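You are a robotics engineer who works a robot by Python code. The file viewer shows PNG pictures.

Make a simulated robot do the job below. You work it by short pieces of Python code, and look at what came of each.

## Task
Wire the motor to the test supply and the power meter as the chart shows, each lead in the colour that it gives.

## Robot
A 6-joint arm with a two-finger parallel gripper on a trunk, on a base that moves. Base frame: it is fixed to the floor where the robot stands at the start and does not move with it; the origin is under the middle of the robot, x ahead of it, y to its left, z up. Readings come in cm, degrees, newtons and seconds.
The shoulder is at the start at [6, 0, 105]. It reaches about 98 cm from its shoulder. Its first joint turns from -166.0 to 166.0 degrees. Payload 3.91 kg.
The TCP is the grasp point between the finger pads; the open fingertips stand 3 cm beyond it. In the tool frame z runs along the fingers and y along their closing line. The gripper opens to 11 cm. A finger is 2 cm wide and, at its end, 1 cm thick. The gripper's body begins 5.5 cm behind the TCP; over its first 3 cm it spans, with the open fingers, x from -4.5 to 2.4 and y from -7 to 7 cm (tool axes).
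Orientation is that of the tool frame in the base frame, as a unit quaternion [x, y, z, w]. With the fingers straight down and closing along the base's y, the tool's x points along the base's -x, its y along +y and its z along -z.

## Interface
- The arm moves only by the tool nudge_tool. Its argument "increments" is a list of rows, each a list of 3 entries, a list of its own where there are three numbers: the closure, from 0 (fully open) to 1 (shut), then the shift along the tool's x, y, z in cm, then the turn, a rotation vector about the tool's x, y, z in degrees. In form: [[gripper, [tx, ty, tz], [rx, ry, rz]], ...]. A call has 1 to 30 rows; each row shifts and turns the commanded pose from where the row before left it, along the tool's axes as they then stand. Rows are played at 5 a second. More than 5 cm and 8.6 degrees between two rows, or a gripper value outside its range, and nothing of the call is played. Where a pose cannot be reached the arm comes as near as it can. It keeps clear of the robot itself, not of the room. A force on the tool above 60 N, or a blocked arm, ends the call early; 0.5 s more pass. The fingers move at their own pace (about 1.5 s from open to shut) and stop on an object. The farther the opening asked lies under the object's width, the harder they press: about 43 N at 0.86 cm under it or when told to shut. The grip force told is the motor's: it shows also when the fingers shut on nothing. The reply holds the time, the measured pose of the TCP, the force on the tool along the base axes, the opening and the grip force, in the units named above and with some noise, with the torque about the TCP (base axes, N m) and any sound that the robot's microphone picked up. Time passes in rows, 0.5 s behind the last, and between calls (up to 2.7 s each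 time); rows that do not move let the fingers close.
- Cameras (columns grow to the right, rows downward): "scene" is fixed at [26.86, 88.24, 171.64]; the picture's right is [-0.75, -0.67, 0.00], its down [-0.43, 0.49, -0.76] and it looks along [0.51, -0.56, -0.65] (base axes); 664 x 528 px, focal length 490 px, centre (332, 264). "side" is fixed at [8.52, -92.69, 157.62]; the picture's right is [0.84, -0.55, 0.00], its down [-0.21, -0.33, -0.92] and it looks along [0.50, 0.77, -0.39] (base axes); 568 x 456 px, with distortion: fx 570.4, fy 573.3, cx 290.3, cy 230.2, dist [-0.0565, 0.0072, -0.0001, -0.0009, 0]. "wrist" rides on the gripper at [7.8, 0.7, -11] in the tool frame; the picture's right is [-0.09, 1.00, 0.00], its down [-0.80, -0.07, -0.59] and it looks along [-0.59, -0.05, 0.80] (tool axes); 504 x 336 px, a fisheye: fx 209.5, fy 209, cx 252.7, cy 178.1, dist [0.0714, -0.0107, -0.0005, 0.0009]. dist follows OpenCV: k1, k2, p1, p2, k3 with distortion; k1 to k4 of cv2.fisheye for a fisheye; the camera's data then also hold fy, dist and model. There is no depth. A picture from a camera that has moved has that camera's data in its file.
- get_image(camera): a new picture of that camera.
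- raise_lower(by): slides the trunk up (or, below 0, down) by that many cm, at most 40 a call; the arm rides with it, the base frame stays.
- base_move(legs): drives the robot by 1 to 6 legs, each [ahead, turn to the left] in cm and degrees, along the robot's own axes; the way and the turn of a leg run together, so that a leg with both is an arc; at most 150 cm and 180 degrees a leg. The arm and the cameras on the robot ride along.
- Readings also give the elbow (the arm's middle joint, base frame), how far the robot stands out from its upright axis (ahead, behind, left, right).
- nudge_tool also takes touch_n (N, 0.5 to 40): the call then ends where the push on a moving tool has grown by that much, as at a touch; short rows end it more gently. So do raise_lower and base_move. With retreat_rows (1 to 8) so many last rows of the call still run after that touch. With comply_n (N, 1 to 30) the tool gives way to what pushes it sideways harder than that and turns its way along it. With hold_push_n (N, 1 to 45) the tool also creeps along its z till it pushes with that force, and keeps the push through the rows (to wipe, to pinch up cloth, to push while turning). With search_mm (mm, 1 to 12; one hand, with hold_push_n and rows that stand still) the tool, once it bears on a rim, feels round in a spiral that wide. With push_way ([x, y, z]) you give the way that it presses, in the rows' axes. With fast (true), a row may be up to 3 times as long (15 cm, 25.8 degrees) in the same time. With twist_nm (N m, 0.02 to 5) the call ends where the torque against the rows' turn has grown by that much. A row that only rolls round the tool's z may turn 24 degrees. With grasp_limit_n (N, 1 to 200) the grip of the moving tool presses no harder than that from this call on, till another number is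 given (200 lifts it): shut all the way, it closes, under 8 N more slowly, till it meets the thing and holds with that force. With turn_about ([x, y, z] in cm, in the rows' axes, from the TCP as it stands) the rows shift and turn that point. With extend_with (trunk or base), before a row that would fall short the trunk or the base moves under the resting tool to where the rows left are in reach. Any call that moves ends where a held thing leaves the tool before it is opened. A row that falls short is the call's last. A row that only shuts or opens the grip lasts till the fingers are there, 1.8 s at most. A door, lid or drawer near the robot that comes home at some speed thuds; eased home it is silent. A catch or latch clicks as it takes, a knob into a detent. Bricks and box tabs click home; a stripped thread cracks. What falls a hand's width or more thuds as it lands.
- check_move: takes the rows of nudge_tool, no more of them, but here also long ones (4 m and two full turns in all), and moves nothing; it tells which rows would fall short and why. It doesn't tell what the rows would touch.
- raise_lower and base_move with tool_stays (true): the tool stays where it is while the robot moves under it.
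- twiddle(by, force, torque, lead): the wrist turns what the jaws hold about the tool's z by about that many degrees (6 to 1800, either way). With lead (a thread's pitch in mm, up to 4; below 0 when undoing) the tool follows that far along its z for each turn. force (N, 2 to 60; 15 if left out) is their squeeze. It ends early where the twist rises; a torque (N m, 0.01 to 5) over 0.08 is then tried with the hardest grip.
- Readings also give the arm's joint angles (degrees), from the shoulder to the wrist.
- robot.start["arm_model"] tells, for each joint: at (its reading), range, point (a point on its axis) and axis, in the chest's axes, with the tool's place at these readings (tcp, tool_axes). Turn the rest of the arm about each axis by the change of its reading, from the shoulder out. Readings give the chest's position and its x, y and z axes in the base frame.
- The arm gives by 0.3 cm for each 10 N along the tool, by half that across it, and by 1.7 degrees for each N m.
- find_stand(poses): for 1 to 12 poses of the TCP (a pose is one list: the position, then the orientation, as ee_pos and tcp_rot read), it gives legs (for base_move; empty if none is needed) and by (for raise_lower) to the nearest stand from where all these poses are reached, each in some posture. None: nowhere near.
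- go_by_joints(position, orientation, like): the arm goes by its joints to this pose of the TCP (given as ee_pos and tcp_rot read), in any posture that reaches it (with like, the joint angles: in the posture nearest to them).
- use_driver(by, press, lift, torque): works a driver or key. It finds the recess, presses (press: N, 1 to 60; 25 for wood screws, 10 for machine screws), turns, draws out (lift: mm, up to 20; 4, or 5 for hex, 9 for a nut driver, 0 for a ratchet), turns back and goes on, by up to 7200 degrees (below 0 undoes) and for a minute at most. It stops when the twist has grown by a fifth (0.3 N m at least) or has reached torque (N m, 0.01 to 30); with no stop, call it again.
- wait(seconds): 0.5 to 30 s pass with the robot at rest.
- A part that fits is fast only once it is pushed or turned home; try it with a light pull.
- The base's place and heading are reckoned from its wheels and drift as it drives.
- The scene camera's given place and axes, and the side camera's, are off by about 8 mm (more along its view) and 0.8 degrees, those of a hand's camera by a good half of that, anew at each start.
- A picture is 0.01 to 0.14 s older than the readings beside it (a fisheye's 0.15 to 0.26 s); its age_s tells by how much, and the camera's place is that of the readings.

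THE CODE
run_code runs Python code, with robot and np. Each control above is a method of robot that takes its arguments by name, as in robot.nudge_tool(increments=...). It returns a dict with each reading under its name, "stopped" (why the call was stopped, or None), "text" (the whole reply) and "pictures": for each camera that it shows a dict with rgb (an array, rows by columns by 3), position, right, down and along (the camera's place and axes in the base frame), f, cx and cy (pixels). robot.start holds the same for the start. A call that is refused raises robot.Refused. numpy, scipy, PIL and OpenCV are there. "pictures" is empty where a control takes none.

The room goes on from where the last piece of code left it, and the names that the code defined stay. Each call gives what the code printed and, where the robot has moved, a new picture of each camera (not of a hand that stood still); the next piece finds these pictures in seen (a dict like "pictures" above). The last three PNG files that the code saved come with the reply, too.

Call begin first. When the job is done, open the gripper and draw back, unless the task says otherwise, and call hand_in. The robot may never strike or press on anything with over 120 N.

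Request:
begin()

```text
The code runs in /workdir/runs/start0.
t: 0.0
ee_pos: [36.45, -22.7, 128.28]
tcp_rot: [0.0, 1.0, 0.0, 0.0]
contact_force: [0.4, -0.3, 0.0]
moment: [0.02, 0.0, 0.01]
finger_gap: 11.02
gripper_force: 0.0
joint angles: [36.5, -4.0, 0.0, 94.3, 0.0, 89.7, -36.5]
elbow: [6.71, -0.56, 145.3]
trunk travel left (down, up): [-47.5, 13.5]
robot x, y, heading: [0.12, 0.33, -0.0]
stands out: [41.9, 26.0, 26.3, 29.6]
chest position: [-0.14, -0.0, 104.98]
chest axes: [[1.0, 0.0, 0.0], [0.0, 1.0, 0.0], [0.0, 0.0, 1.0]]
at 0 s; pictures: scene, wrist, side
```

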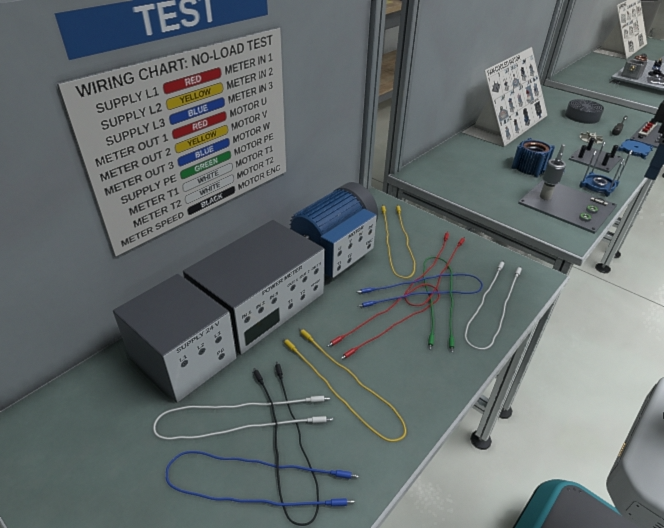

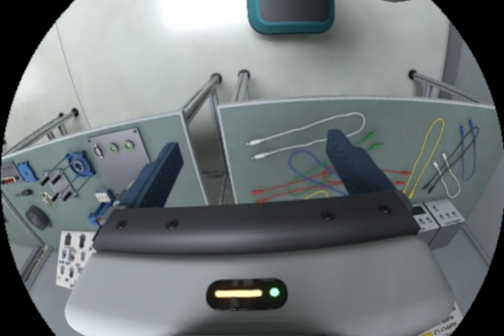

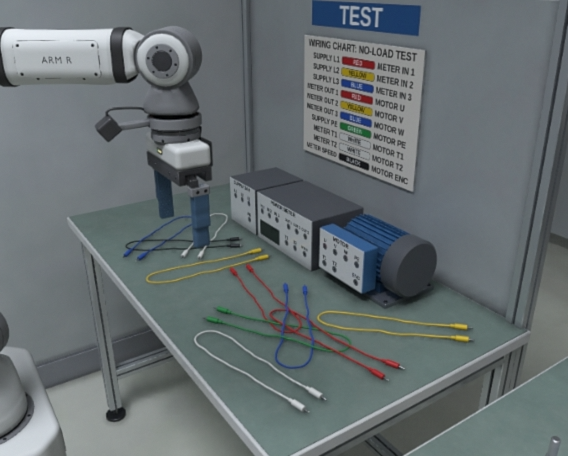

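```python
import numpy as np, cv2, os
from PIL import Image
s=robot.start
for k,v in s.items():
    if k!='pictures': print(k,v)
for c,p in s['pictures'].items():
    print(c,{k:v for k,v in p.items() if k!='rgb'})
def up(p,name,box=None,k=3):
    im=Image.fromarray(p['rgb'] if isinstance(p,dict) else p)
    if box: im=im.crop(box)
    im=im.resize((int(im.width*k),int(im.height*k)),Image.LANCZOS); im.save(name)
up(s['pictures']['scene'],'a.png',(40,0,340,270),4)
up(s['pictures']['scene'],'b.png',(100,170,560,528),3)
up(s['pictures']['side'],'c.png',(100,150,520,440),3)
print(os.listdir('.'))
```

```text
stopped None
text t: 0.0
ee_pos: [36.45, -22.7, 128.28]
tcp_rot: [0.0, 1.0, 0.0, 0.0]
contact_force: [0.4, -0.3, 0.0]
moment: [0.02, 0.0, 0.01]
finger_gap: 11.02
gripper_force: 0.0
joint angles: [36.5, -4.0, 0.0, 94.3, 0.0, 89.7, -36.5]
elbow: [6.71, -0.56, 145.3]
trunk travel left (down, up): [-47.5, 13.5]
robot x, y, heading: [0.12, 0.33, -0.0]
stands out: [41.9, 26.0, 26.3, 29.6]
chest position: [-0.14, -0.0, 104.98]
chest axes: [[1.0, 0.0, 0.0], [0.0, 1.0, 0.0], [0.0, 0.0, 1.0]]
t 0.0
ee_pos [36.45, -22.7, 128.28]
tcp_rot [0.0, 1.0, 0.0, 0.0]
contact_force [0.4, -0.3, 0.0]
moment [0.02, 0.0, 0.01]
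finger_gap 11.02
gripper_force 0.0
joint angles [36.5, -4.0, 0.0, 94.3, 0.0, 89.7, -36.5]
elbow [6.71, -0.56, 145.3]
trunk travel left (down, up) [-47.5, 13.5]
robot x, y, heading [0.12, 0.33, -0.0]
stands out [41.9, 26.0, 26.3, 29.6]
chest position [-0.14, -0.0, 104.98]
chest axes [[1.0, 0.0, 0.0], [0.0, 1.0, 0.0], [0.0, 0.0, 1.0]]
arm_model {'at': [36.54, -4.04, 0.0, 94.29, 0.0, 89.75, -36.55], 'range': [[-164.0, 164.0], [-84.0, 118.0], [0.0, 0.0], [2.0, 147.0], [-164.0, 164.0], [-115.0, 115.0], [-172.0, 172.0]], 'point': [[6.0, 0.0, -15.98], [6.0, 0.0, 0.02], [5.32, 0.5, 11.99], [6.76, -0.57, 40.18], [16.28, -7.63, 43.91], [36.5, -22.61, 43.8], [36.5, -22.61, 36.8]], 'axis': [[0.0, 0.0, -1.0], [0.5954, 0.8034, 0.0], [0.0, 0.0, 0.0], [0.5954, 0.8034, 0.0], [0.8034, -0.5954, -0.0043], [0.5954, 0.8034, 0.0], [0.0001, -0.0001, -1.0]], 'slides': [False, False, False, False, False, False, False], 'tcp': [36.5, -22.61, 23.3], 'tool_axes': [[-1.0, -0.0001, -0.0001], [-0.0001, 1.0, -0.0001], [0.0001, -0.0001, -1.0]]}
scene {'position': array([ 26.86,  88.24, 171.64]), 'right': array([-0.7454, -0.6666,  0.    ]), 'down': array([-0.435 ,  0.4864, -0.7577]), 'along': array([ 0.5051, -0.5648, -0.6526]), 'f': 489.5, 'cx': 332.0, 'cy': 264.0, 'age_s': 0.038}
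wrist {'position': array([ 28.7 , -21.93, 139.26]), 'right': array([8.89e-02, 9.96e-01, 3.00e-04]), 'down': array([ 0.8013, -0.0717,  0.5939]), 'along': array([ 0.5916, -0.0525, -0.8045]), 'f': 209.5, 'cx': 252.7, 'cy': 178.1, 'fy': 209.0, 'dist': array([ 0.0714, -0.0107, -0.0005,  0.0009]), 'model': 'fisheye', 'age_s': 0.197}
side {'position': array([  8.52, -92.69, 157.62]), 'right': array([ 0.8382, -0.5454,  0.    ]), 'down': array([-0.2149, -0.3302, -0.9191]), 'along': array([ 0.5013,  0.7704, -0.3939]), 'f': 570.4, 'cx': 290.3, 'cy': 230.2, 'fy': 573.3, 'dist': array([-0.0565,  0.0072, -0.0001, -0.0009,  0.    ]), 'model': 'radial', 'age_s': 0.054}
['now.json', '.link', '.new', 'a.png', '.mark', 'c.png', '.shown', 'printed.txt', 'pics', 'b.png']
at 0 s; pictures: a.png, b.png, c.png
```

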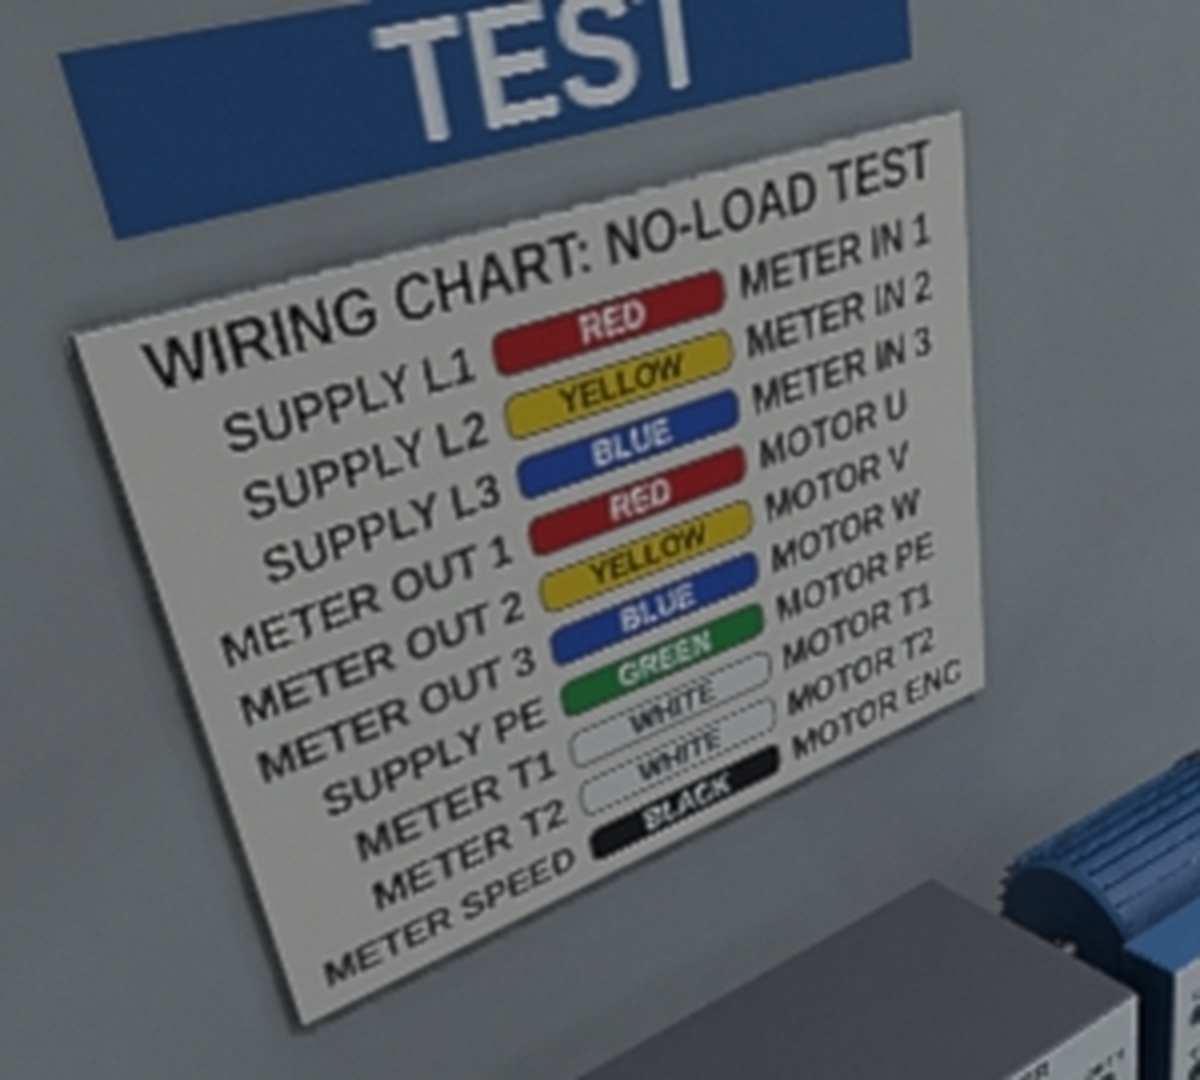

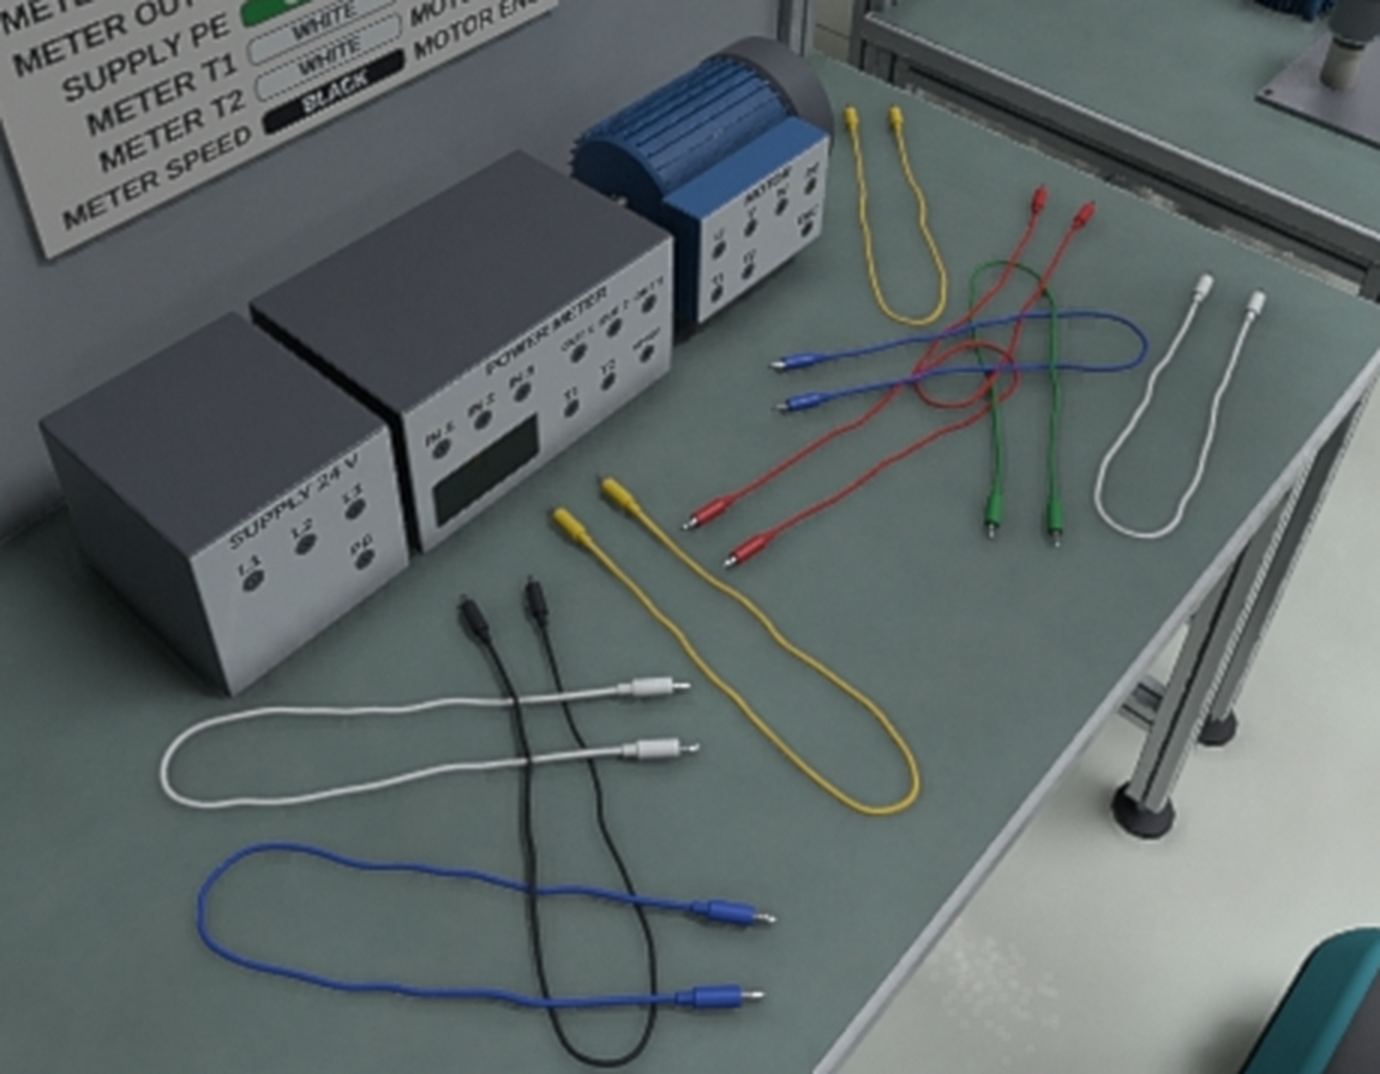

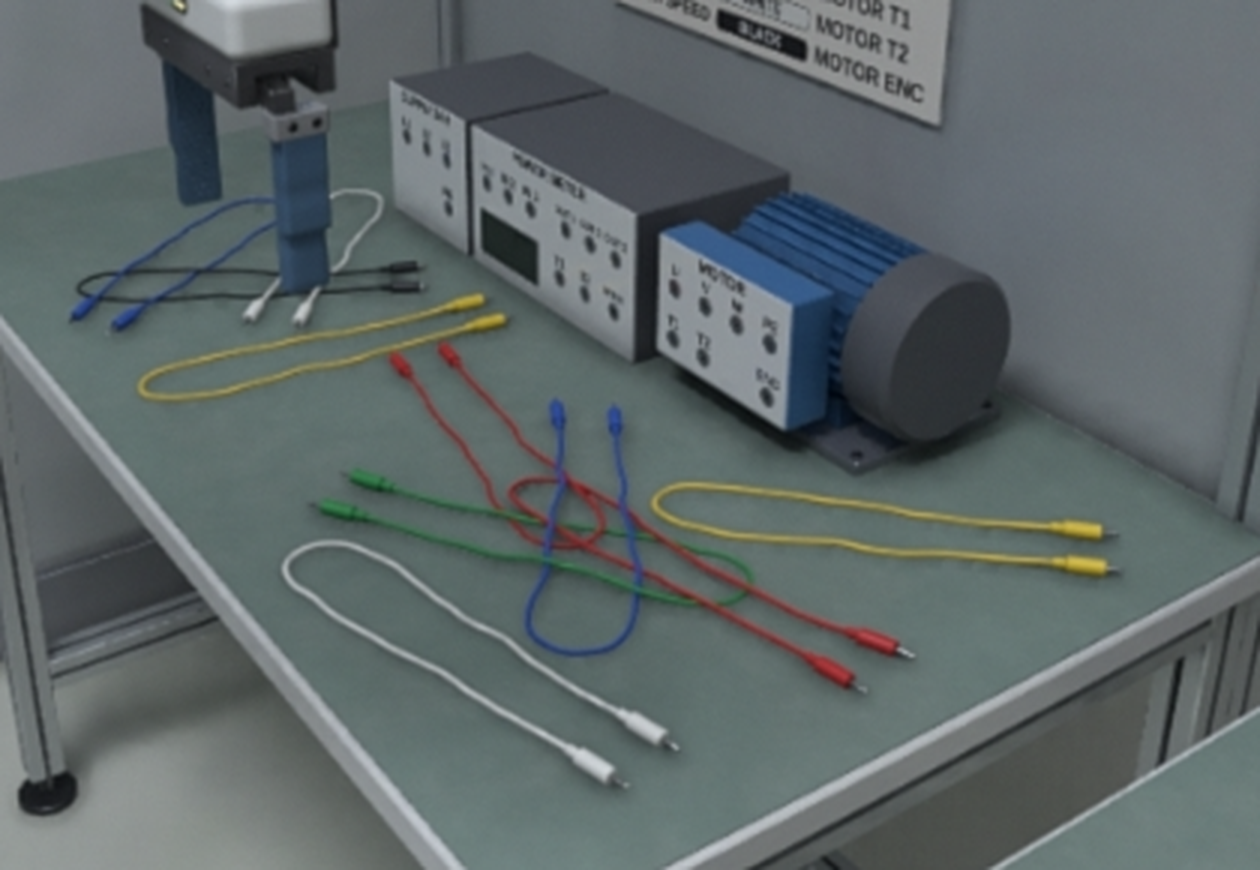

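```python
from scipy.spatial.transform import Rotation as Rot
np.set_printoptions(precision=2,suppress=True,linewidth=150)
def camR(p): return np.array([p['right'],p['down'],p['along']],float)
def proj(p,X):
    X=np.atleast_2d(np.array(X,float)); c=(X-p['position'])@camR(p).T
    fx=p['f']; fy=p.get('fy',fx); m=p.get('model')
    if m=='fisheye':
        r=np.hypot(c[:,0],c[:,1]); th=np.arctan2(r,c[:,2]); k=p['dist']
        td=th*(1+k[0]*th**2+k[1]*th**4+k[2]*th**6+k[3]*th**8); s=td/np.maximum(r,1e-9)
        x=c[:,0]*s;y=c[:,1]*s
    else:
        x=c[:,0]/c[:,2];y=c[:,1]/c[:,2]
        if m=='radial':
            k=p['dist'];r2=x*x+y*y;s=1+k[0]*r2+k[1]*r2*r2+k[4]*r2**3
            x,y=x*s+2*k[2]*x*y+k[3]*(r2+2*x*x),y*s+k[2]*(r2+2*y*y)+2*k[3]*x*y
    return np.c_[x*fx+p['cx'],y*fy+p['cy']]
def ray(p,uv):
    uv=np.atleast_2d(np.array(uv,float)); fx=p['f']; fy=p.get('fy',fx); m=p.get('model')
    x=(uv[:,0]-p['cx'])/fx;y=(uv[:,1]-p['cy'])/fy
    if m=='fisheye':
        td=np.hypot(x,y);th=td.copy();k=p['dist']
        for i in range(20): th=td/(1+k[0]*th**2+k[1]*th**4+k[2]*th**6+k[3]*th**8)
        s=np.sin(th)/np.maximum(td,1e-9); d=np.c_[x*s,y*s,np.cos(th)]
    else:
        if m=='radial':
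            k=p['dist'];x0,y0=x.copy(),y.copy()
            for i in range(20):
                r2=x*x+y*y;s=1+k[0]*r2+k[1]*r2*r2
                x,y=(x0-2*k[2]*x*y-k[3]*(r2+2*x*x))/s,(y0-k[2]*(r2+2*y*y)-2*k[3]*x*y)/s
        d=np.c_[x,y,np.ones_like(x)]
    d=d@camR(p); return d/np.linalg.norm(d,axis=1,keepdims=True)
def tri(obs):
    A=np.zeros((3,3));b=np.zeros(3)
    for p,uv in obs:
        d=ray(p,uv)[0];M=np.eye(3)-np.outer(d,d);A+=M;b+=M@p['position']
    X=np.linalg.solve(A,b)
    return X,[float(np.round(np.linalg.norm(proj(p,X)[0]-uv),1)) for p,uv in obs]
def onplane(p,uv,ax,val):
    d=ray(p,uv);t=(val-p['position'][ax])/d[:,ax];return p['position']+d*t[:,None]
S0=s['pictures']['scene'];D0=s['pictures']['side']
b=lambda u,v:(100+u/3-.5,170+v/3-.5)
c=lambda u,v:(100+u/3-.5,150+v/3-.5)
pairs={'L1':((253,580),(407,135)),'L2':((305,543),(427,147)),'L3':((354,508),(447,159)),'SPE':((364,559),(449,208)),
'IN1':((441,447),(487,183)),'IN2':((483,419),(508,196)),'IN3':((522,391),(530,209)),
'OUT1':((577,352),(566,230)),'OUT2':((614,327),(590,244)),'OUT3':((649,303),(616,259)),
'T1':((571,408),(560,278)),'T2':((608,381),(585,294)),'SPEED':((646,353),(613,312)),
'U':((719,248),(675,288)),'V':((750,227),(705,306)),'W':((782,206),(736,324)),'MPE':((811,186),(770,343)),
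'MT1':((716,293),(673,338)),'MT2':((748,271),(703,357)),'ENC':((806,229),(767,396)),
'yA1':((568,525),(468,302)),'yA2':((617,495),(488,321)),'k1':((473,617),(403,267)),'k2':((536,598),(405,286)),
'wA1':((652,686),(303,312)),'wA2':((657,748),(254,310)),'bA1':((728,912),(126,318)),'bA2':((717,996),(85,307)),
'rA1':((708,512),(449,354)),'rA2':((748,548),(401,366)),'bB1':((797,361),(615,420)),'bB2':((803,402),(557,413)),
'g1':((993,508),(371,481)),'g2':((1055,514),(338,511)),'rB1':((1040,202),(875,641)),'rB2':((1085,215),(831,671)),
'wB1':((1204,287),(645,727)),'wB2':((1256,304),(594,765)),'yB1':((851,118),(1082,529)),'yB2':((896,118),(1086,566))}
P0={}
for k,(a1,a2) in pairs.items():
    X,e=tri([(S0,b(*a1)),(D0,c(*a2))]);P0[k]=X;print(k,X,e)
```

```text
L1 [88.25 63.02 95.28] [1.8, 1.1]
L2 [88.4  58.84 95.13] [2.0, 1.2]
L3 [88.5  54.72 95.03] [2.0, 1.3]
SPE [88.61 54.8  89.52] [1.9, 1.2]
IN1 [88.67 46.9  94.8 ] [2.3, 1.6]
IN2 [88.7  42.93 94.67] [2.5, 1.8]
IN3 [88.8  38.99 94.58] [2.6, 2.0]
OUT1 [89.07 33.05 94.33] [2.9, 2.3]
OUT2 [89.07 29.03 94.28] [3.2, 2.7]
OUT3 [89.16 24.97 94.17] [3.4, 3.0]
T1 [89.06 34.13 88.98] [2.8, 2.2]
T2 [89.14 29.91 88.88] [2.9, 2.4]
SPEED [89.23 25.38 88.76] [2.9, 2.6]
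U [89.37 16.25 94.52] [3.6, 3.4]
V [89.49 12.14 94.33] [3.8, 3.8]
W [89.47  7.92 94.28] [4.1, 4.2]
MPE [89.63  3.72 94.13] [4.4, 4.7]
MT1 [89.46 16.48 89.6 ] [3.4, 3.3]
MT2 [89.51 12.23 89.45] [3.7, 3.7]
ENC [89.76  3.88 89.21] [4.1, 4.4]
yA1 [82.72 40.85 85.58] [2.1, 1.6]
yA2 [82.17 36.15 85.5 ] [2.4, 1.9]
k1 [81.3  51.48 85.85] [1.3, 0.9]
k2 [79.28 47.31 85.79] [1.5, 1.1]
wA1 [68.   47.17 85.91] [1.8, 1.2]
wA2 [64.4  50.43 85.85] [1.1, 0.7]
bA1 [53.51 55.7  85.84] [0.0, 0.0]
bA2 [50.78 59.89 86.02] [0.4, 0.2]
rA1 [75.9  32.61 85.25] [2.3, 1.9]
rA2 [71.29 33.22 85.13] [1.8, 1.5]
bB1 [81.93 14.42 84.73] [3.0, 3.0]
bB2 [78.34 18.08 84.86] [3.0, 2.8]
g1 [60.03 17.32 84.67] [2.1, 2.0]
g2 [55.96 14.75 84.68] [1.4, 1.3]
rB1 [ 79.66 -20.75  83.61] [4.6, 6.5]
rB2 [ 75.01 -21.58  83.68] [4.0, 5.7]
wB1 [ 61.12 -19.17  83.67] [3.7, 5.1]
wB2 [ 56.45 -20.23  83.52] [3.4, 4.8]
yB1 [102.23 -19.65  84.1 ] [4.6, 6.3]
yB2 [ 98.84 -23.09  83.89] [4.6, 6.5]
at 0 s; pictures: none, as the robot has not moved
```

```python
zt=84.5
print('side: front edge',onplane(D0,[(68,217),(265,452)],2,zt),'right back',onplane(D0,[(530,335),(330,436)],2,zt))
print('scene: front edge',onplane(S0,[(566,276),(375,526)],2,zt))
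print('legs', tri([(S0,(481,438)),(S0,(481,438))]) if 0 else '', onplane(S0,[(481,440)],2,2),onplane(D0,[(115,413)],2,2))
for n,(a1,a2) in {'sup top fl':((191,556),(390,80)),'met top fr':((672,238),(637,214)),'met bot fr':((668,372),(636,360)),'met top fl':((403,413),(474,125)),'mot top fl':((699,219),(661,234)),'mot top fr':((828,141),(793,306)),'mot bot fr':((819,238),(785,429))}.items():
    print(n,tri([(S0,b(*a1)),(D0,c(*a2))]))
def L(p,f,pts,z): 
    X=onplane(p,[f(*q) for q in pts],2,z); return np.linalg.norm(np.diff(X,axis=0),axis=1).sum()
print('green',L(S0,b,[(993,490),(998,440),(985,370),(972,300),(980,270),(1005,262),(1040,280),(1055,310),(1055,495)],84.7))
print('whiteA',L(S0,b,[(630,688),(420,708),(260,712),(185,735),(163,770),(180,798),(220,805),(330,797),(450,768),(635,750)],85.5))
print('whiteB',L(S0,b,[(1198,298),(1158,370),(1135,420),(1100,480),(1110,520),(1145,537),(1180,515),(1205,460),(1215,400),(1250,318)],84))
print('yellowA',L(S0,b,[(582,541),(680,635),(720,685),(820,780),(870,810),(910,798),(912,760),(870,700),(790,650),(740,595),(700,570),(632,508)],85.2))
print('yellowB',L(S0,b,[(853,128),(865,200),(872,270),(890,310),(915,322),(940,305),(938,265),(920,200),(899,130)],84.2))
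print('black',L(S0,b,[(483,635),(515,690),(528,800),(535,920),(548,1010),(575,1050),(610,1063),(645,1040),(652,970),(630,880),(600,810),(585,750),(560,690),(541,615)],85.5))
up(D0,'a.png',(60,0,260,270),4)
up(s['pictures']['wrist'],'b.png',None,2.5)
```

```text
side: front edge [[ 43.28 102.03  84.5 ]
 [ 45.45 -27.99  84.5 ]] right back [[114.61 -30.86  84.5 ]
 [ 57.08 -31.03  84.5 ]]
scene: front edge [[ 44.79 -24.91  84.5 ]
 [ 43.89  58.35  84.5 ]]
legs  [[ 49.2  -20.48   2.  ]] [[47.27 95.22  2.  ]]
sup top fl (array([ 88.2 ,  66.26, 100.66]), [1.5, 0.8])
met top fr (array([89.27, 22.14, 99.35]), [4.4, 3.9])
met bot fr (array([89.65, 22.56, 84.65]), [4.1, 3.7])
met top fl (array([ 88.75,  49.42, 100.17]), [2.5, 1.7])
mot top fl (array([89.49, 18.56, 98.81]), [3.4, 3.2])
mot top fr (array([89.81,  1.55, 98.05]), [5.4, 5.9])
mot bot fr (array([89.91,  1.72, 86.94]), [4.5, 5.1])
green 59.501754118785385
whiteA 64.37787349540416
whiteB 62.12818041386282
yellowA 64.10502324128711
yellowB 61.95170011980277
black 64.39242567551773
at 0 s; pictures: a.png, b.png
```

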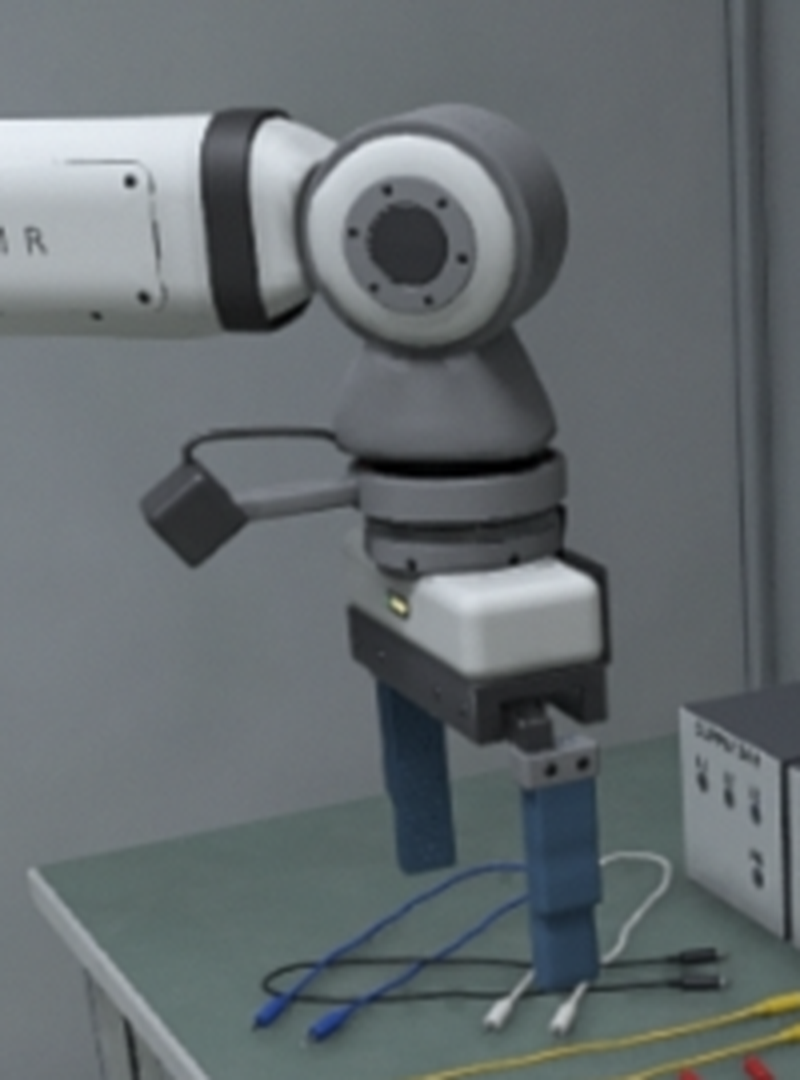

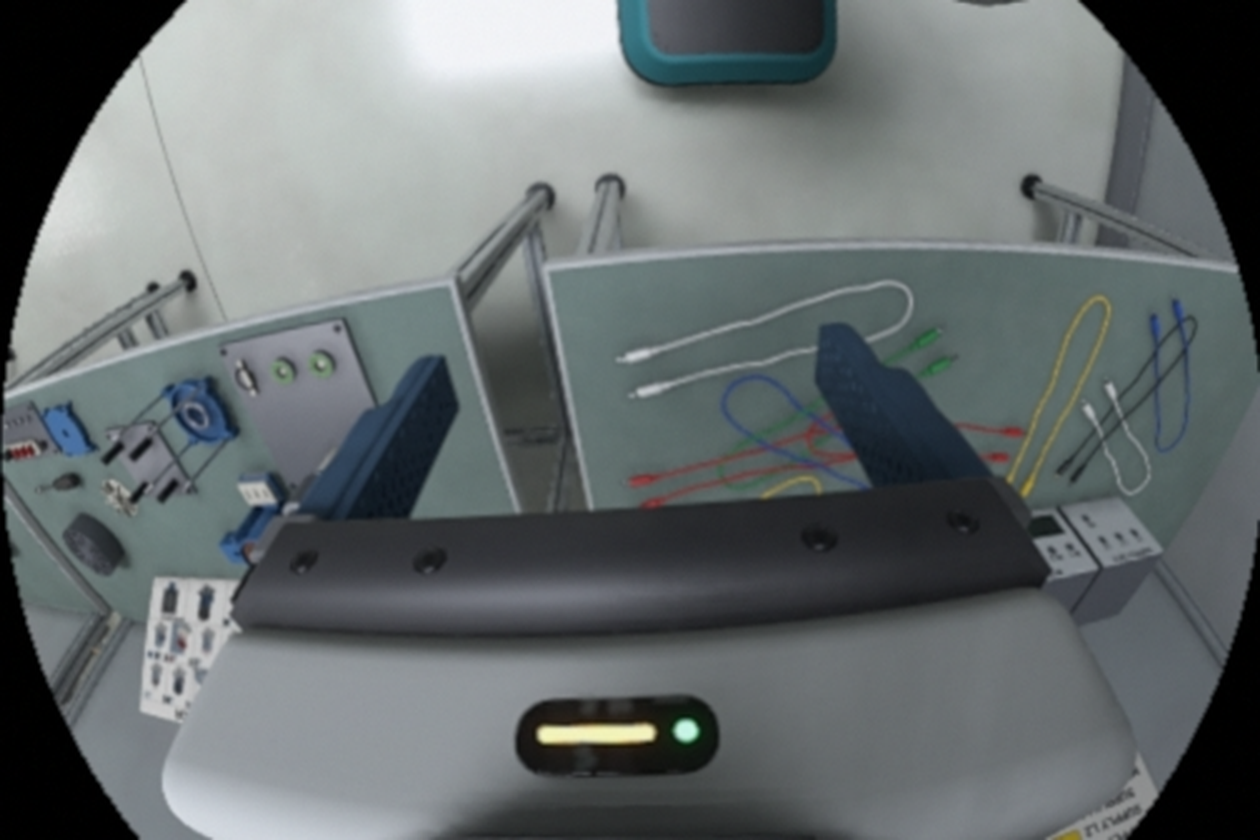

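```python
AM=s['arm_model']; JI=[0,1,3,4,5,6]
RNG=np.array(AM['range'])[JI]; AT=np.array(AM['at'])[JI]; JP=np.array(AM['point'])[JI]; JA=np.array(AM['axis'])[JI]; JA/=np.linalg.norm(JA,axis=1,keepdims=True)
TCP0=np.array(AM['tcp']); R0=Rot.from_matrix(np.array(AM['tool_axes']).T).as_matrix()
def rodr(a,t):
    K=np.array([[0,-a[2],a[1]],[a[2],0,-a[0]],[-a[1],a[0],0]]);return np.eye(3)+np.sin(t)*K+(1-np.cos(t))*K@K
def fk(q,full=False):
    R=np.eye(3);t=np.zeros(3);ps=[];as_=[]
    for i in range(6):
        ps.append(R@JP[i]+t);as_.append(R@JA[i])
        Ri=rodr(JA[i],np.radians(q[i]-AT[i])); t=R@(JP[i]-Ri@JP[i])+t; R=R@Ri
    p=R@TCP0+t
    return (p,R@R0,np.array(ps),np.array(as_)) if full else (p,R@R0)
def ik(p,R,q0,it=60,lim=True):
    q=np.array(q0,float)
    for k in range(it):
        pp,RR,ps,ax=fk(q,True)
        e=np.r_[(p-pp)/30,Rot.from_matrix(R@RR.T).as_rotvec()]
        if np.linalg.norm(e)<1e-4:break
        J=np.r_[np.cross(ax,pp-ps).T/30,ax.T]
        dq=np.linalg.solve(J.T@J+1e-4*np.eye(6),J.T@e); m=np.abs(dq).max()
        if m>.3:dq*=.3/m
        q+=np.degrees(dq)
        if lim:q=np.clip(q,RNG[:,0],RNG[:,1])
    return q,np.linalg.norm(e)
def toolR(yaw,tilt):
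    # fingers down, leaning by tilt toward heading yaw; camera behind
    return (Rot.from_euler('z',yaw,degrees=True)*Rot.from_euler('y',-tilt,degrees=True)*Rot.from_quat([0,1,0,0])).as_matrix()
print(toolR(0,30))
def ikw(p,R,base):
    pc=np.array(p)-np.array(base); az=np.degrees(np.arctan2(pc[1],pc[0]-6))
    yaw=np.degrees(np.arctan2(-R[1,0],-R[0,0]))
    q0=[-az,20,90,0,70,(az-yaw+180)%360-180]
    return ik(pc,R,q0)
yaws={'yA':5,'k':5,'wA':-135,'bA':-135,'rA':105,'bB':40,'g':125,'rB':-85,'wB':-90,'yB':-48}
for base in [(22,20,105),(24,15,100)]:
    print(base)
    for k,X in P0.items():
        if k[0].isupper():
            q,e=ikw(X+[-3,0,2],toolR(0,25),base)
        else:
            q,e=ikw(X+[0,0,2],toolR(yaws[k[:-1]],25),base)
        print(k,q.round(0),round(e,3))
```

```text
[[-0.87  0.    0.5 ]
 [ 0.    1.    0.  ]
 [-0.5   0.   -0.87]]
(22, 20, 105)
L1 [-42.  45.  75. -24.  44.  56.] 0.0
L2 [-39.  41.  82. -24.  40.  55.] 0.0
L3 [-35.  38.  88. -25.  36.  53.] 0.0
SPE [-35.  43.  89. -29.  31.  58.] 0.0
IN1 [-29.  33.  97. -24.  30.  48.] 0.0
IN2 [-25.  31. 100. -23.  27.  44.] 0.0
IN3 [-21.  30. 104. -21.  25.  39.] 0.0
OUT1 [-15.  28. 107. -17.  22.  29.] 0.0
OUT2 [-10.  27. 108. -13.  20.  22.] 0.0
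OUT3 [ -6.  27. 109.  -8.  19.  12.] 0.0
T1 [-16.  34. 108. -25.  16.  39.] 0.0
T2 [-11.  33. 110. -20.  14.  30.] 0.0
SPEED [ -6.  33. 111. -12.  12.  18.] 0.0
U [  4.  27. 109.   6.  19.  -9.] 0.0
V [  9.  28. 108.  11.  20. -19.] 0.0
W [ 14.  29. 106.  16.  21. -27.] 0.0
MPE [ 18.  30. 104.  19.  23. -34.] 0.0
MT1 [  4.  32. 110.   8.  13. -11.] 0.0
MT2 [  9.  32. 109.  16.  14. -23.] 0.0
ENC [ 18.  35. 105.  25.  18. -40.] 0.0
yA1 [-24.  36. 110. -39.  12.  56.] 0.0
yA2 [-19.  35. 114. -41.   9.  53.] 0.0
k1 [-35.  40. 102. -38.  20.  64.] 0.0
k2 [-32.  36. 110. -46.  16.  69.] 0.0
wA1 [-36.  42.  97.  -4.  66. 172.] 0.025
wA2 [-41.  42.  98.  -2.  65. 172.] 0.086
bA1 [ -53.   38.  106.    4.   61. -172.] 0.047
bA2 [ -58.   40.  102.    6.   63. -171.] 0.0
rA1 [  -5.   37.  110.   37.   44. -129.] 0.0
rA2 [  -6.   33.  119.   41.   40. -133.] 0.0
bB1 [  13.   36.  114.   54.   25. -102.] 0.0
bB2 [  10.   32.  121.   64.   21. -109.] 0.0
g1 [  15.   28.  132.   24.   42. -161.] 0.0
g2 [  21.   25.  137.   22.   40. -165.] 0.0
rB1 [ 32.  48.  89. -38.  33.  84.] 0.0
rB2 [ 35.  45.  97. -43.  28.  86.] 0.0
wB1 [ 43.  34. 120. -67.  20. 110.] 0.0
wB2 [ 48.  32. 125. -78.  17. 116.] 0.0
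yB1 [ 26.  75.  32. -12.  50.  28.] 0.0
yB2 [ 29.  70.  42. -11.  45.  25.] 0.0
(24, 15, 100)
L1 [-46.  45.  66. -22.  53.  57.] 0.0
L2 [-43.  41.  74. -23.  49.  56.] 0.0
L3 [-40.  37.  81. -23.  45.  54.] 0.0
SPE [-40.  41.  84. -26.  39.  58.] 0.0
IN1 [-34.  31.  92. -23.  38.  50.] 0.0
IN2 [-31.  28.  97. -22.  35.  47.] 0.0
IN3 [-27.  26. 101. -21.  32.  43.] 0.0
OUT1 [-21.  24. 105. -18.  29.  35.] 0.0
OUT2 [-16.  22. 108. -15.  27.  29.] 0.0
OUT3 [-12.  21. 109. -12.  25.  21.] 0.0
T1 [-22.  29. 107. -24.  23.  42.] 0.0
T2 [-17.  27. 110. -21.  21.  36.] 0.0
SPEED [-12.  26. 112. -17.  18.  27.] 0.0
U [ -2.  20. 111.  -2.  24.   3.] 0.0
V [  3.  20. 110.   4.  24.  -6.] 0.0
W [  8.  21. 110.   8.  25. -15.] 0.0
MPE [ 13.  22. 108.  13.  26. -23.] 0.0
MT1 [ -2.  24. 113.  -2.  18.   4.] 0.0
MT2 [  3.  25. 113.   5.  18.  -7.] 0.0
ENC [ 13.  27. 110.  16.  20. -27.] 0.0
yA1 [-30.  32. 109. -32.  20.  53.] 0.0
yA2 [-25.  29. 114. -32.  16.  49.] 0.0
k1 [-40.  36.  99. -31.  28.  61.] 0.0
k2 [-38.  32. 107. -35.  23.  63.] 0.0
wA1 [-41.  40.  92.  -2.  73. 172.] 0.085
wA2 [ -46.   39.   93.    0.   73. -172.] 0.13
bA1 [ -58.   36.   99.    6.   69. -170.] 0.0
bA2 [ -62.   39.   94.    8.   71. -167.] 0.0
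rA1 [ -11.   30.  112.   36.   46. -121.] 0.0
rA2 [ -13.   26.  120.   39.   42. -124.] 0.0
bB1 [  8.  27. 118.  49.  25. -91.] 0.0
bB2 [  3.  24. 125.  55.  21. -94.] 0.0
g1 [   8.   18.  136.   25.   46. -154.] 0.0
g2 [  13.   15.  142.   23.   45. -158.] 0.0
rB1 [ 29.  39.  98. -38.  34.  87.] 0.0
rB2 [ 32.  35. 106. -42.  30.  88.] 0.0
wB1 [ 39.  24. 128. -60.  22. 106.] 0.0
wB2 [ 45.  21. 133. -68.  19. 109.] 0.0
yB1 [ 23.  61.  53. -15.  44.  34.] 0.0
yB2 [ 27.  58.  59. -14.  40.  30.] 0.0
at 0 s; pictures: none, as the robot has not moved
```

```python
r=robot.base_move(legs=[[0,39],[28,0],[0,-39]])
print(r['text'])
```

```text
t: 6.4
ee_pos: [58.88, -3.86, 128.27]
tcp_rot: [-0.006, 1.0, 0.003, 0.0]
contact_force: [0.3, 0.0, 0.0]
moment: [0.01, 0.01, 0.0]
finger_gap: 11.02
gripper_force: 0.0
joint angles: [36.6, -4.0, 0.0, 94.2, 0.2, 89.9, -36.6]
elbow: [29.22, 17.61, 145.05]
trunk travel left (down, up): [-47.5, 13.5]
robot x, y, heading: [22.61, 18.54, 0.7]
stands out: [41.9, 26.0, 26.3, 29.6]
chest position: [22.24, 18.32, 104.95]
chest axes: [[0.9999, 0.0101, 0.0003], [-0.0101, 0.9999, 0.0002], [-0.0003, -0.0002, 1.0]]
at 6 s; pictures: scene, wrist, side
```

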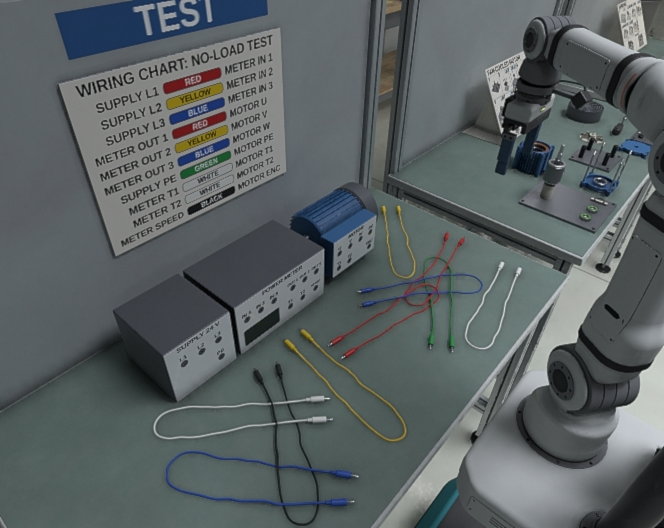

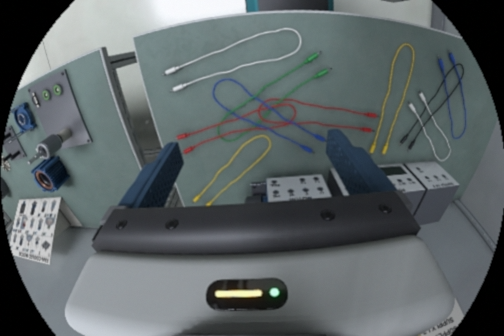

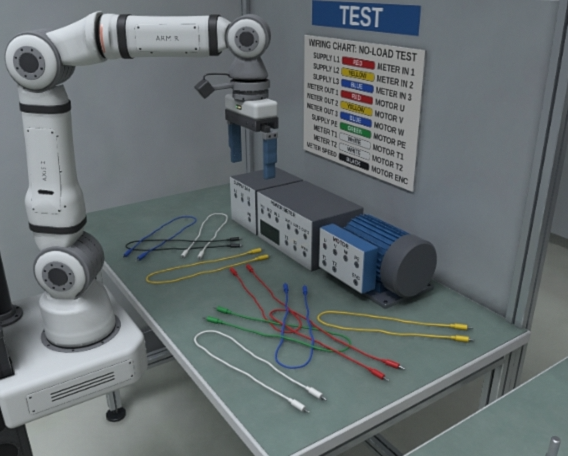

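```python
print({k:v for k,v in r.items() if k not in('text','pictures')})
ST={'r':r,'g':0.0}
def upd(r): ST['r']=r; return r
def pose(r=None):
    r=r or ST['r']; return np.array(r['ee_pos'],float),Rot.from_quat(r['tcp_rot']).as_matrix()
def joints(r=None): return np.array((r or ST['r'])['joint angles'])[JI]
def gval(gap): return float(np.clip(1-gap/11.0,0,1))
def mkrows(way,g=None,p0=None,R0_=None,step=3.0,astep=7.0):
    g=ST['g'] if g is None else g
    p,R=pose()
    if p0 is not None:p,R=p0,R0_
    rows=[]
    for (p1,R1) in way:
        p1=np.array(p1,float); R1=R if R1 is None else R1
        rv=Rot.from_matrix(R.T@R1).as_rotvec(); n=int(max(1,np.ceil(np.linalg.norm(p1-p)/step),np.ceil(np.degrees(np.linalg.norm(rv))/astep)))
        d=(p1-p)/n; dR=Rot.from_rotvec(rv/n).as_matrix()
        for i in range(n):
            rows.append([g,[float(x) for x in R.T@d],[float(x) for x in np.degrees(rv/n)]]); R=R@dR
        p=p1;R=R1
    return rows
def brief(r=None):
    r=r or ST['r']; p,R=pose(r)
    yaw=np.degrees(np.arctan2(-R[0,1],R[1,1])); tilt=np.degrees(np.arctan2(-R[2,0],-R[2,2]))
    extra=[l for l in r['text'].split('\n') if not any(l.startswith(k) for k in ('t:','ee_pos','tcp_rot','contact_force','moment','finger_gap','gripper_force','joint angles','elbow','trunk travel','robot x','stands out','chest'))]
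    print(f"t{r['t']} p{p} yaw{yaw:.1f} tilt{tilt:.1f} roll{np.degrees(np.arcsin(R[2,1])):.1f} F{r['contact_force']} M{r['moment']} gap{r['finger_gap']} gf{r['gripper_force']} q{joints(r).round(0)} ch{r['chest position'][2]}",r['stopped'] or '',extra or '')
def play(rows,**kw):
    for i in range(0,len(rows),30):
        r=upd(robot.nudge_tool(increments=rows[i:i+30],**kw)); ST['g']=rows[min(i+29,len(rows)-1)][0]
        if r['stopped']: break
    return r
def still(n=1,g=None): return [[ST['g'] if g is None else g,[0,0,0],[0,0,0]]]*n
def go(p,R=None,g=None,step=3.0,astep=7.0,quiet=False,**kw):
    r=play(mkrows([(p,R)],g,step=step,astep=astep),**kw)
    if not quiet: brief(r)
    return r
def snap(c='wrist'):
    r=robot.get_image(camera=c); p=r['pictures'][c]; return p,r
p_,r_=snap(); print(r_['text']); print(r_.keys())
print(onplane(D0,[(146,325)],2,89),onplane(S0,[(466,450),(540,372)],2,89))
rows=mkrows([([70,30,108],toolR(0,30))])
print(robot.check_move(increments=rows)['text'])
go([70,30,108],toolR(0,30))
```

```text
{'stopped': None, 't': 6.4, 'ee_pos': [58.88, -3.86, 128.27], 'tcp_rot': [-0.006, 1.0, 0.003, 0.0], 'contact_force': [0.3, 0.0, 0.0], 'moment': [0.01, 0.01, 0.0], 'finger_gap': 11.02, 'gripper_force': 0.0, 'joint angles': [36.6, -4.0, 0.0, 94.2, 0.2, 89.9, -36.6], 'elbow': [29.22, 17.61, 145.05], 'trunk travel left (down, up)': [-47.5, 13.5], 'robot x, y, heading': [22.61, 18.54, 0.7], 'stands out': [41.9, 26.0, 26.3, 29.6], 'chest position': [22.24, 18.32, 104.95], 'chest axes': [[0.9999, 0.0101, 0.0003], [-0.0101, 0.9999, 0.0002], [-0.0003, -0.0002, 1.0]]}
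taken
dict_keys(['stopped', 'text', 'taken', 'pictures'])
[[40.23 14.53 89.  ]] [[38.79 38.82 89.  ]
 [36.17 13.57 89.  ]]
every row is in reach
t9.7 p[ 70.19  30.07 108.1 ] yaw-0.1 tilt30.0 roll-0.2 F[-0.1, 0.7, 0.4] M[0.0, 0.01, 0.0] gap11.02 gf0.0 q[-20.  -3. 130. -23.  26.  39.] ch104.95  ["joints allow a turn about the tool's z of: [130.0, -210.0]"]
at 10 s; pictures: scene, wrist, side
```

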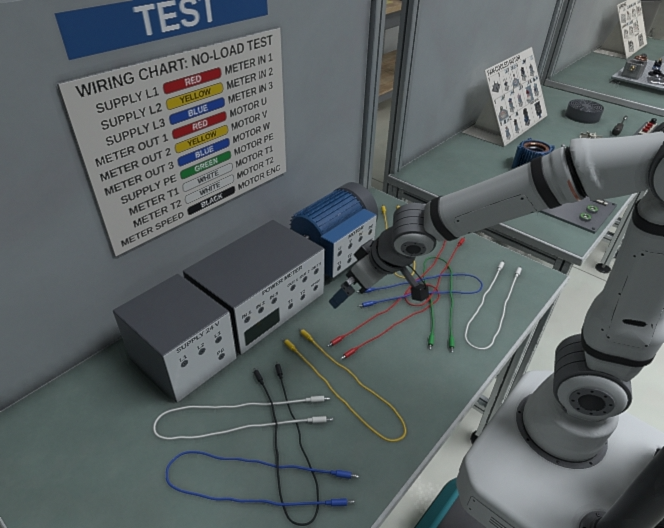

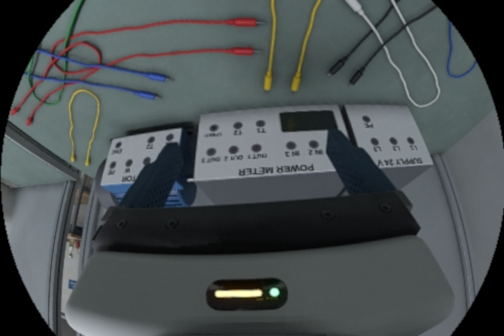

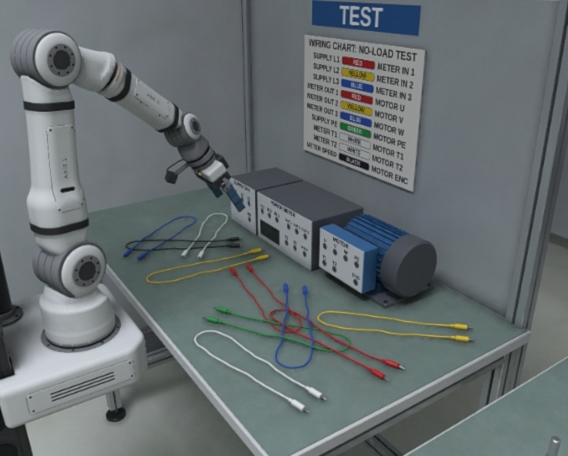

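```python
_brief=brief
def brief(r=None):
    r=r or ST['r']; p,R=pose(r)
    yaw=np.degrees(np.arctan2(-R[0,1],R[1,1])); tilt=np.degrees(np.arctan2(-R[2,0],-R[2,2]))
    extra=[l for l in r['text'].split('\n') if not any(l.startswith(k) for k in ('t:','ee_pos','tcp_rot','contact_force','moment','finger_gap','gripper_force','joint angles','elbow','trunk travel','robot x','stands out','chest','joints allow'))]
    print(f"t{r['t']} p{p} yaw{yaw:.1f} tilt{tilt:.1f} roll{np.degrees(np.arcsin(R[2,1])):.1f} F{r['contact_force']} M{r['moment']} gap{r['finger_gap']} gf{r['gripper_force']} q{joints(r).round(0)} ch{r['chest position'][2]}",r['stopped'] or '',extra or '')
def wsnap():
    p,_=snap('wrist'); return p
def view(p,name,box=None,k=2.5):
    im=Image.fromarray(p['rgb'] if isinstance(p,dict) else p)
    if box: im=im.crop(box)
    im=im.rotate(180).resize((int(im.width*k),int(im.height*k)),Image.BICUBIC); im.save(name)
CAL=[]
upd(robot.raise_lower(by=-4)); brief()
tour=[([81,29,96],0,35),([81,43,96],0,35),([81,58,96],0,35),([79,50,97],25,30),([79,36,97],-25,30),([81,10,96],0,35),([79,14,97],-25,30),([79,16,97],25,30),([76,20,96],0,45)]
for p,y,t in tour:
    go(p,toolR(y,t)); play(still(1)); CAL.append((wsnap(),ST['r']))
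def sheet(ims,name,cols=3,k=1.0,rot=True):
    ims=[(i['rgb'] if isinstance(i,dict) else i) for i in ims]
    ims=[i[::-1,::-1] if rot else i for i in ims]
    while len(ims)%cols: ims.append(np.zeros_like(ims[0]))
    A=np.vstack([np.hstack(ims[i:i+cols]) for i in range(0,len(ims),cols)])
    Image.fromarray(A).resize((int(A.shape[1]*k),int(A.shape[0]*k)),Image.BICUBIC).save(name)
sheet([c_[0]['rgb'][:230] for c_ in CAL],'a.png')
view(CAL[0][0],'b.png',(60,0,450,230),3.5)
```

```text
t10.8 p[ 70.14  30.02 103.93] yaw-0.0 tilt29.9 roll-0.1 F[0.3, 0.3, -0.9] M[-0.01, -0.05, -0.02] gap11.02 gf0.0 q[-20.  -2. 130. -23.  26.  39.] ch101.13  
t12.3 p[80.84 29.16 96.04] yaw0.3 tilt34.9 roll0.0 F[0.3, 0.0, -0.3] M[0.01, 0.02, -0.02] gap11.02 gf0.0 q[-14.  17. 122. -51.  11.  62.] ch101.01  
t14.1 p[80.98 42.79 95.96] yaw-0.5 tilt34.9 roll-0.2 F[0.2, -0.2, 0.2] M[0.01, 0.04, 0.01] gap11.02 gf0.3 q[-30.  23. 112. -53.  22.  77.] ch101.01  
t16.1 p[80.94 58.21 96.08] yaw-0.2 tilt35.2 roll0.1 F[0.0, -0.4, 0.6] M[-0.01, -0.02, 0.0] gap11.02 gf0.1 q[-44.  34.  94. -45.  35.  78.] ch101.07  
t17.7 p[79.15 49.91 97.34] yaw25.5 tilt30.0 roll0.2 F[-0.2, -0.7, 0.2] M[-0.01, 0.02, 0.03] gap11.02 gf0.0 q[-32.  23. 108. -11.  20.  17.] ch101.07  
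t20.1 p[79.03 36.05 96.78] yaw-25.4 tilt30.1 roll-0.0 F[0.4, 0.0, -0.6] M[-0.03, 0.0, 0.01] gap11.02 gf0.0 q[-27.  20. 113. -44.  36.  87.] ch101.07  
t22.9 p[81.02  9.98 96.08] yaw0.3 tilt34.9 roll0.3 F[0.4, 0.3, -0.2] M[-0.02, 0.02, -0.05] gap11.02 gf0.0 q[ 12.  16. 123.  47.  10. -57.] ch101.07  
t24.6 p[78.91 13.87 97.  ] yaw-24.9 tilt30.1 roll0.0 F[0.0, 0.7, -0.7] M[-0.03, 0.02, -0.03] gap11.02 gf0.1 q[  1.  14. 123. -39.  19.  59.] ch101.07  
t27.0 p[79.11 16.08 96.97] yaw24.9 tilt30.0 roll0.0 F[0.5, 0.8, -0.4] M[-0.01, -0.01, 0.02] gap11.02 gf0.1 q[ 10.  15. 122.  44.  24. -71.] ch101.07  
t28.9 p[76.41 19.29 96.04] yaw4.0 tilt42.6 roll-0.1 F[0.5, -0.8, 0.1] M[0.0, 0.0, -0.06] gap11.02 gf0.0 q[   1.   10.  136.  162.    9. -166.] ch101.07  ['out of reach, approached as far as the arm can: row 5 (row 5: joint 4 at its end (1 is at the shoulder); short by 0.8 cm and 5.0 degrees)']
at 29 s; pictures: scene, wrist, side, a.png, b.png
```

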